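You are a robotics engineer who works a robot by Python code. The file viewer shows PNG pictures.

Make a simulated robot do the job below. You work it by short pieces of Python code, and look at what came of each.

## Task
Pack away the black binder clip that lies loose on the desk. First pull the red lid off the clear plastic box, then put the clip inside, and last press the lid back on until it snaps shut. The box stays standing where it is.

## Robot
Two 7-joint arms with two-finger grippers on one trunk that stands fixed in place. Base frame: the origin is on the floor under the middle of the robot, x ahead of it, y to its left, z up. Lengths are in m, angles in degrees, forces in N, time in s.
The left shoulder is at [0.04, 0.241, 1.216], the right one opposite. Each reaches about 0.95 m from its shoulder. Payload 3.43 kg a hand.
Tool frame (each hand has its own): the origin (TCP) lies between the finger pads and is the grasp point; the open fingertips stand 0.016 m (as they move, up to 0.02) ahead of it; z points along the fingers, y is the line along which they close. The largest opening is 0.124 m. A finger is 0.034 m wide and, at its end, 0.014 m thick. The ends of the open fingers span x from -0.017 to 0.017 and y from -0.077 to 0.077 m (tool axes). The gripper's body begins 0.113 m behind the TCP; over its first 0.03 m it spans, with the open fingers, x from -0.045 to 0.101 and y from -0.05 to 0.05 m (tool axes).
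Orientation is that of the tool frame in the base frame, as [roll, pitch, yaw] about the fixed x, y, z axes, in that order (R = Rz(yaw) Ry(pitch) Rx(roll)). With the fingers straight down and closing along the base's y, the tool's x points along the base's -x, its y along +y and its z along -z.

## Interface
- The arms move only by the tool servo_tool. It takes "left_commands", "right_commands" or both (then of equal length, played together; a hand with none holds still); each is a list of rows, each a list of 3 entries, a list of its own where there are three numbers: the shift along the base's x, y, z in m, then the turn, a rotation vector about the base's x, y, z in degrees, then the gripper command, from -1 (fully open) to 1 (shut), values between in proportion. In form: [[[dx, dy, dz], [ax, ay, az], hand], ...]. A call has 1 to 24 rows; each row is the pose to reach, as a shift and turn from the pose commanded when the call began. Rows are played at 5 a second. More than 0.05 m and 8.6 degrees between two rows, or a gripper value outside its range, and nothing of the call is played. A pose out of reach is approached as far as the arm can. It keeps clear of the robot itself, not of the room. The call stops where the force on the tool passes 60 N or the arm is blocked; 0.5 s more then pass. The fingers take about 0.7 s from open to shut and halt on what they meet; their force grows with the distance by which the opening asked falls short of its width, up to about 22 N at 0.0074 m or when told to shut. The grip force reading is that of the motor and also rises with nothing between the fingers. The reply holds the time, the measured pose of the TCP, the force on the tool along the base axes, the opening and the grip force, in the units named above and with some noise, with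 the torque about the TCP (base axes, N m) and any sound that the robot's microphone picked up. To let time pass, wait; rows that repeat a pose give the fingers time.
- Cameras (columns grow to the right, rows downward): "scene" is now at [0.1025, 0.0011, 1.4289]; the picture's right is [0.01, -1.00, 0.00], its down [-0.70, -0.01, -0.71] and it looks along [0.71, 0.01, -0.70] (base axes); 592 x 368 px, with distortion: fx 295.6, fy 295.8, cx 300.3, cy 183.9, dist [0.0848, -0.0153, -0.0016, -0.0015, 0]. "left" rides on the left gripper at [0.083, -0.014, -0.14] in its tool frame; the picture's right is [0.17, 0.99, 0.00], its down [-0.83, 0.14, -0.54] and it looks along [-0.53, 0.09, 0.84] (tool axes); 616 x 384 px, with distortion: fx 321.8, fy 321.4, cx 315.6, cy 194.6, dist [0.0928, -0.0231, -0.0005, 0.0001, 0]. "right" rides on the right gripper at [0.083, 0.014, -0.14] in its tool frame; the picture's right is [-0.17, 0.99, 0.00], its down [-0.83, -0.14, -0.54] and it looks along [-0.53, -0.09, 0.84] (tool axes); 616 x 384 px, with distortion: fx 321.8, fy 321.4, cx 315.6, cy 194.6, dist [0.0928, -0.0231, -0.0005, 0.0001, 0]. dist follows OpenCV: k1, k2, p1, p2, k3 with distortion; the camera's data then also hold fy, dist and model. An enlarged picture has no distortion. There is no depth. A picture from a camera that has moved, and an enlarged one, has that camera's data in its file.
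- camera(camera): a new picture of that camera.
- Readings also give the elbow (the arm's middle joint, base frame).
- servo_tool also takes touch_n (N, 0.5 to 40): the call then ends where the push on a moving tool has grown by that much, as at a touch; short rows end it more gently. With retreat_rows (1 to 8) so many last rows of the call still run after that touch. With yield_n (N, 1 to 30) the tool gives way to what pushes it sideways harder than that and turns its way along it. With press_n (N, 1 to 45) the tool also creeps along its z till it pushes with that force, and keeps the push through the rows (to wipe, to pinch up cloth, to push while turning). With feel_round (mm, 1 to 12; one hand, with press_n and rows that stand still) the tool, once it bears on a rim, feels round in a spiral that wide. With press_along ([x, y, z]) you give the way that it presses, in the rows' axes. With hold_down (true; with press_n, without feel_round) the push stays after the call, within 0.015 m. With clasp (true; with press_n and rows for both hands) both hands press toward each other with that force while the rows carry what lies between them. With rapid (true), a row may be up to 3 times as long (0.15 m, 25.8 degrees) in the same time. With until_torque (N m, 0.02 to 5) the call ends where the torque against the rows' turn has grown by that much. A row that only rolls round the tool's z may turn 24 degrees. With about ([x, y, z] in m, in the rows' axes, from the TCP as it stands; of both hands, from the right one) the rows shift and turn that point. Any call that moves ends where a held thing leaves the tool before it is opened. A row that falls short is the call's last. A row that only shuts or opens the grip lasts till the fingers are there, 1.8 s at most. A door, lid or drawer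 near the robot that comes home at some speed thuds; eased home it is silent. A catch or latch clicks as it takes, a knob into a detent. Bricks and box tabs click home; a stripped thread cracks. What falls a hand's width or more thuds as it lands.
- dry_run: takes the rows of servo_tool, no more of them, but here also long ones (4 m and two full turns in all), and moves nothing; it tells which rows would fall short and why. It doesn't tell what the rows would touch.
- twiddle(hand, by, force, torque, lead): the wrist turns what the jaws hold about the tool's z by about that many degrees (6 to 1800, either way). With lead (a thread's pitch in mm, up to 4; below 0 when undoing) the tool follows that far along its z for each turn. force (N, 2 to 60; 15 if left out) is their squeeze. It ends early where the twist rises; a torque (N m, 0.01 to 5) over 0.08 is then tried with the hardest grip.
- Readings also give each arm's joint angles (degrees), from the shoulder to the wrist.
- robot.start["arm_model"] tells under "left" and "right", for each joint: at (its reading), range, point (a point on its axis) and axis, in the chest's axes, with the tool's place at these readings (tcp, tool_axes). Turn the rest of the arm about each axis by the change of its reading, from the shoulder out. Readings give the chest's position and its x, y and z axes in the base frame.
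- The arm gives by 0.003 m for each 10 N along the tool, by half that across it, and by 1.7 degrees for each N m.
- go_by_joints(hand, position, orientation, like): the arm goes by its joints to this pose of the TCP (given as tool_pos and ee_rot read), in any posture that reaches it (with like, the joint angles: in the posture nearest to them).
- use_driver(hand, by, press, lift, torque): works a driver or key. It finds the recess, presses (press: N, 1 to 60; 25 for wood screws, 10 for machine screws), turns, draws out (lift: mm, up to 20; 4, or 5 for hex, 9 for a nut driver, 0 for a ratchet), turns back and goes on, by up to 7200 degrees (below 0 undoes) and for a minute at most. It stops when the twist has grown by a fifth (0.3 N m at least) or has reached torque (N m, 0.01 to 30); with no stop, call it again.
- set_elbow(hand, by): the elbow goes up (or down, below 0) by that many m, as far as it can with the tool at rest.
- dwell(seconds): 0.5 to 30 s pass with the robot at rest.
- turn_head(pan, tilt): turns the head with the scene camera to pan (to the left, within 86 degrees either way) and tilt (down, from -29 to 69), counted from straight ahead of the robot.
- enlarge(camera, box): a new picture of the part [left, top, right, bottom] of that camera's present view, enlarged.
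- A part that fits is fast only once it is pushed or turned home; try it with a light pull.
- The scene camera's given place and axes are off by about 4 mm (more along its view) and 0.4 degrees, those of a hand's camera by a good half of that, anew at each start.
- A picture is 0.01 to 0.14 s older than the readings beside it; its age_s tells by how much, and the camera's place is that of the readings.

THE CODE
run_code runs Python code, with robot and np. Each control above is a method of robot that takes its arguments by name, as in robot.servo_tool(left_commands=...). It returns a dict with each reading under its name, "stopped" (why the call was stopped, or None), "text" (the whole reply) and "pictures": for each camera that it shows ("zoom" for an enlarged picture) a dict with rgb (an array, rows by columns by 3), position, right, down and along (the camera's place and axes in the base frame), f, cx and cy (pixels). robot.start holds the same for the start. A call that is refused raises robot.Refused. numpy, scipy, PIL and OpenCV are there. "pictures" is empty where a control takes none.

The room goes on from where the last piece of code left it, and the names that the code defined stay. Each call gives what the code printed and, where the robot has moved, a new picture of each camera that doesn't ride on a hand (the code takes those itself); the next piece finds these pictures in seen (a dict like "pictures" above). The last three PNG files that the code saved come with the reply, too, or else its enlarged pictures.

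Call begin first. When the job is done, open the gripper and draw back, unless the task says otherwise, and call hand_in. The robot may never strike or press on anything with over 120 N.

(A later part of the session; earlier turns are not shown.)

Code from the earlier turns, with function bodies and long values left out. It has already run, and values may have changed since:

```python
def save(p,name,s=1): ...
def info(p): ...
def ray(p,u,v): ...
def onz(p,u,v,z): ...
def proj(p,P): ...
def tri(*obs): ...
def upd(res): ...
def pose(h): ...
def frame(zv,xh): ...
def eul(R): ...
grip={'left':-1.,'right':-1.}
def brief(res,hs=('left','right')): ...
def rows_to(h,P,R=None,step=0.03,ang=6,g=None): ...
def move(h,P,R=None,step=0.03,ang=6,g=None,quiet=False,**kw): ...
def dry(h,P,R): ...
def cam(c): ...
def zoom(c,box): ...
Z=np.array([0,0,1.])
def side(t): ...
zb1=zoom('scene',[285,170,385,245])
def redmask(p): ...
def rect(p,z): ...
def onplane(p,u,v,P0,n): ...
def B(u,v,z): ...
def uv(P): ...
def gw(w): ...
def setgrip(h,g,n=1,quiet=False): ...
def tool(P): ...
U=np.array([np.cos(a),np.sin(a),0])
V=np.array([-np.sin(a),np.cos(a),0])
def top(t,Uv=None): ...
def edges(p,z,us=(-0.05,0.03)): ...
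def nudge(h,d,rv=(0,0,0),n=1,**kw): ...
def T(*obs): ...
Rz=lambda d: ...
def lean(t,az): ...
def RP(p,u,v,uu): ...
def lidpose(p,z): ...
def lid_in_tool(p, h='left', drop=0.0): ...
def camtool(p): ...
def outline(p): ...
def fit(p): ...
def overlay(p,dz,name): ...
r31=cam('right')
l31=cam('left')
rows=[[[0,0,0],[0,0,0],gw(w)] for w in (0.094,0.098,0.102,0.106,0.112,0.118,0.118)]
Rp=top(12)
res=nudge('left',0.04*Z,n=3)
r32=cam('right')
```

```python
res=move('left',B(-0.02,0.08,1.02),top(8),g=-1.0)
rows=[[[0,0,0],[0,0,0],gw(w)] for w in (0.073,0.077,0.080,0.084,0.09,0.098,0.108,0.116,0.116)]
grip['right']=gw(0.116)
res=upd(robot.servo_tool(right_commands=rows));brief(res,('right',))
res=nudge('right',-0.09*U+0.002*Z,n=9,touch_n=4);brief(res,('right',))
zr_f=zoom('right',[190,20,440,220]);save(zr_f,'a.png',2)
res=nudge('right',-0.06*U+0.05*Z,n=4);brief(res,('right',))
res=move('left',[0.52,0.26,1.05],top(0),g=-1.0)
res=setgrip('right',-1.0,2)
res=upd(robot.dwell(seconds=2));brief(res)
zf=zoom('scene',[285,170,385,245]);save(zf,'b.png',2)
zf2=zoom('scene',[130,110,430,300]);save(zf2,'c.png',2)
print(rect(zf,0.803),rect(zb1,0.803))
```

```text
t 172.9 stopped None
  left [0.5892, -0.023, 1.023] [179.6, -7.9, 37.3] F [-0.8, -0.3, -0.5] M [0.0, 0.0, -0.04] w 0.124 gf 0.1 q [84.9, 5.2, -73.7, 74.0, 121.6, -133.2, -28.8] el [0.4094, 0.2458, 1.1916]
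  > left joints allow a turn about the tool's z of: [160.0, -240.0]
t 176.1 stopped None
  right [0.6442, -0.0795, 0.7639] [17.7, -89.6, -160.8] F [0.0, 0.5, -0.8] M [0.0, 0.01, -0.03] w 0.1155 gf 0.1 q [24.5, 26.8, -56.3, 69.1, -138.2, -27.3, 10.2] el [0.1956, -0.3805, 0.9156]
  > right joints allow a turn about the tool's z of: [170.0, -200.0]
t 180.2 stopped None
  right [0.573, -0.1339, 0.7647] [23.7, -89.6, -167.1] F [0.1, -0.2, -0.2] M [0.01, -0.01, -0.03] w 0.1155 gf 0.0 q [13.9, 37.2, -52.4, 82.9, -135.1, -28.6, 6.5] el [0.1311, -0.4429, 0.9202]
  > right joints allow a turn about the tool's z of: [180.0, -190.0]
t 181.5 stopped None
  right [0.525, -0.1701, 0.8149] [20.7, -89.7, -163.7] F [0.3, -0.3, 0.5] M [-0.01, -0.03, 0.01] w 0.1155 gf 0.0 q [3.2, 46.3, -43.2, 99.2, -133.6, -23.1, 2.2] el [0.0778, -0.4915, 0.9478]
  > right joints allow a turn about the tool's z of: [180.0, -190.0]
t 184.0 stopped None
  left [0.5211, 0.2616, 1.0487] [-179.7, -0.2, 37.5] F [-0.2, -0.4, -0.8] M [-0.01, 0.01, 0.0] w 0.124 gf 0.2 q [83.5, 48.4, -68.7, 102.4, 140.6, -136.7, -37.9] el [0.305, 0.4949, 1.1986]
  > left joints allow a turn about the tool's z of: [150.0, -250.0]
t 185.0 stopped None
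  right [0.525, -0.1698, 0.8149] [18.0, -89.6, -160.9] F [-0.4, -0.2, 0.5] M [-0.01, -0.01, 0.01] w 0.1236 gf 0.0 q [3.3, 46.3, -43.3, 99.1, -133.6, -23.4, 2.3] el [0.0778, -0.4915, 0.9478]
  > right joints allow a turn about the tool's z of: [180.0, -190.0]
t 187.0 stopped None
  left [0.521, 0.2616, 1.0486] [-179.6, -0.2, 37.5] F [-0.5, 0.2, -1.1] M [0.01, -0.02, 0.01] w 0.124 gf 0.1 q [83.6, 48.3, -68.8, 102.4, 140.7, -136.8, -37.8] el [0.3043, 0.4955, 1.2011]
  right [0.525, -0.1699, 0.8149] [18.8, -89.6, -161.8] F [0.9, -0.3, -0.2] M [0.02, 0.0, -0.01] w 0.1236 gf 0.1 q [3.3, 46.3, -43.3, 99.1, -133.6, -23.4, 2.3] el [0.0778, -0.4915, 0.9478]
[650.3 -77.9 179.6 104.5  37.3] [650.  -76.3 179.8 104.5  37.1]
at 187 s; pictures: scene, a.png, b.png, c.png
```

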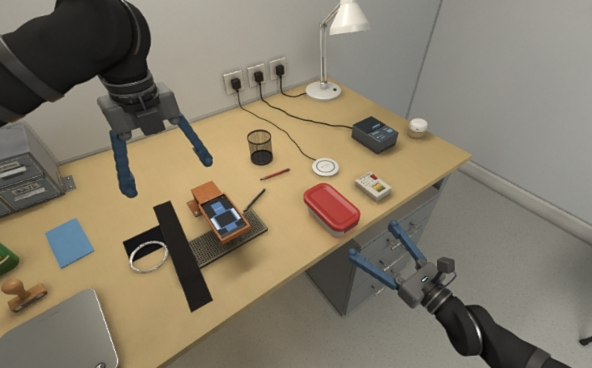

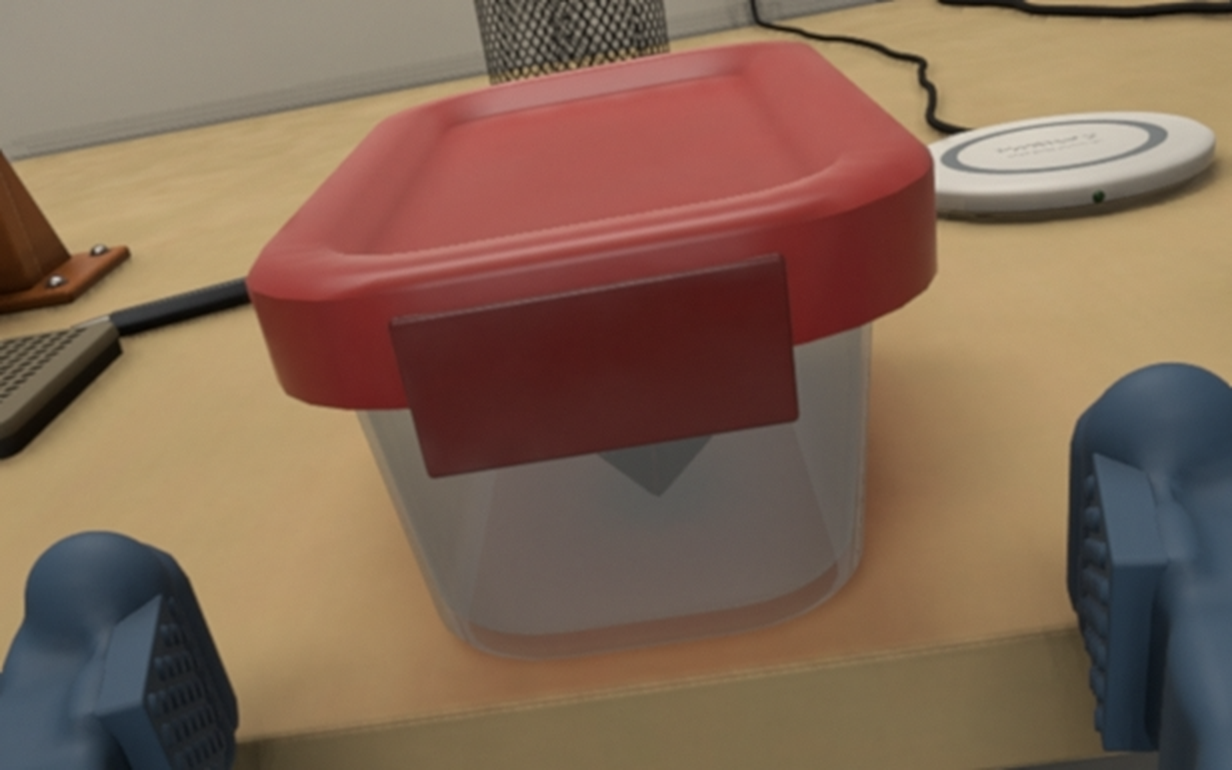

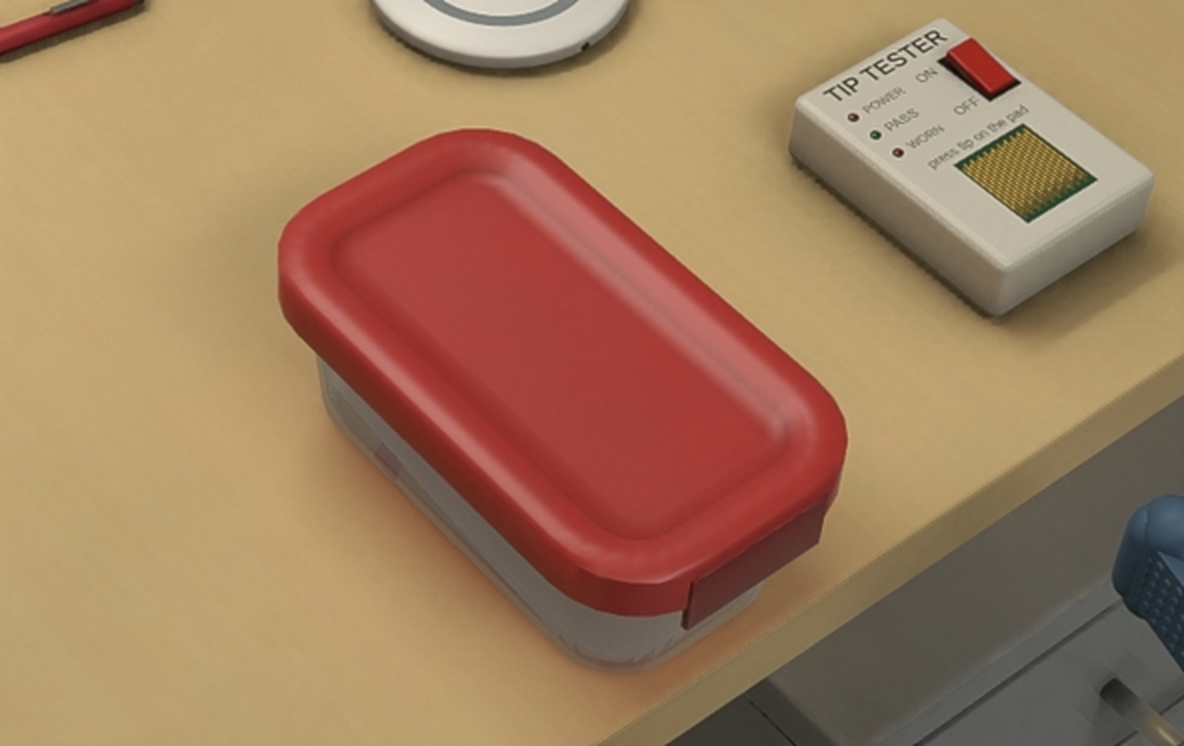

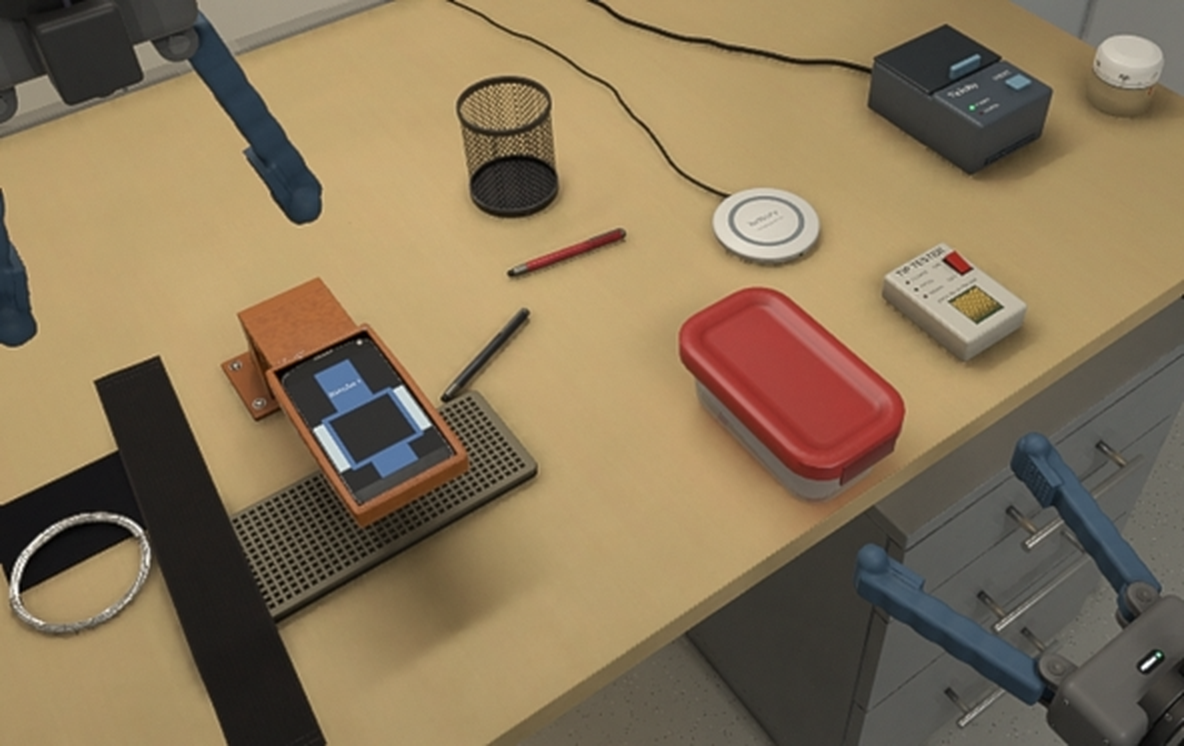

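```python
res=nudge('right',-0.06*U+0.07*Z,n=4);brief(res)
```

```text
t 188.4 stopped None
  left [0.521, 0.2617, 1.0485] [-179.6, -0.2, 37.5] F [-0.1, 0.1, 0.3] M [-0.01, 0.03, 0.02] w 0.124 gf 0.1 q [83.6, 48.4, -68.8, 102.4, 140.7, -136.8, -37.8] el [0.3042, 0.4955, 1.1972]
  right [0.4782, -0.2044, 0.8824] [22.4, -89.7, -165.5] F [0.3, 0.8, 0.2] M [0.0, 0.01, 0.0] w 0.1236 gf 0.1 q [-10.3, 55.9, -30.2, 115.5, -126.7, -18.9, -3.9] el [0.0271, -0.5351, 0.9983]
  > right joints allow a turn about the tool's z of: [190.0, -200.0]
at 188 s; pictures: scene
```

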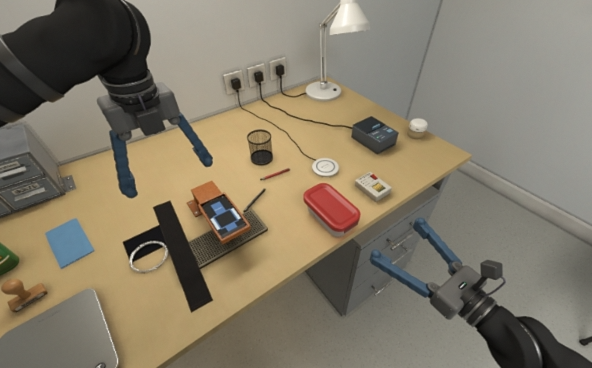

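Request:
hand_in()

```text
Handed in.
```

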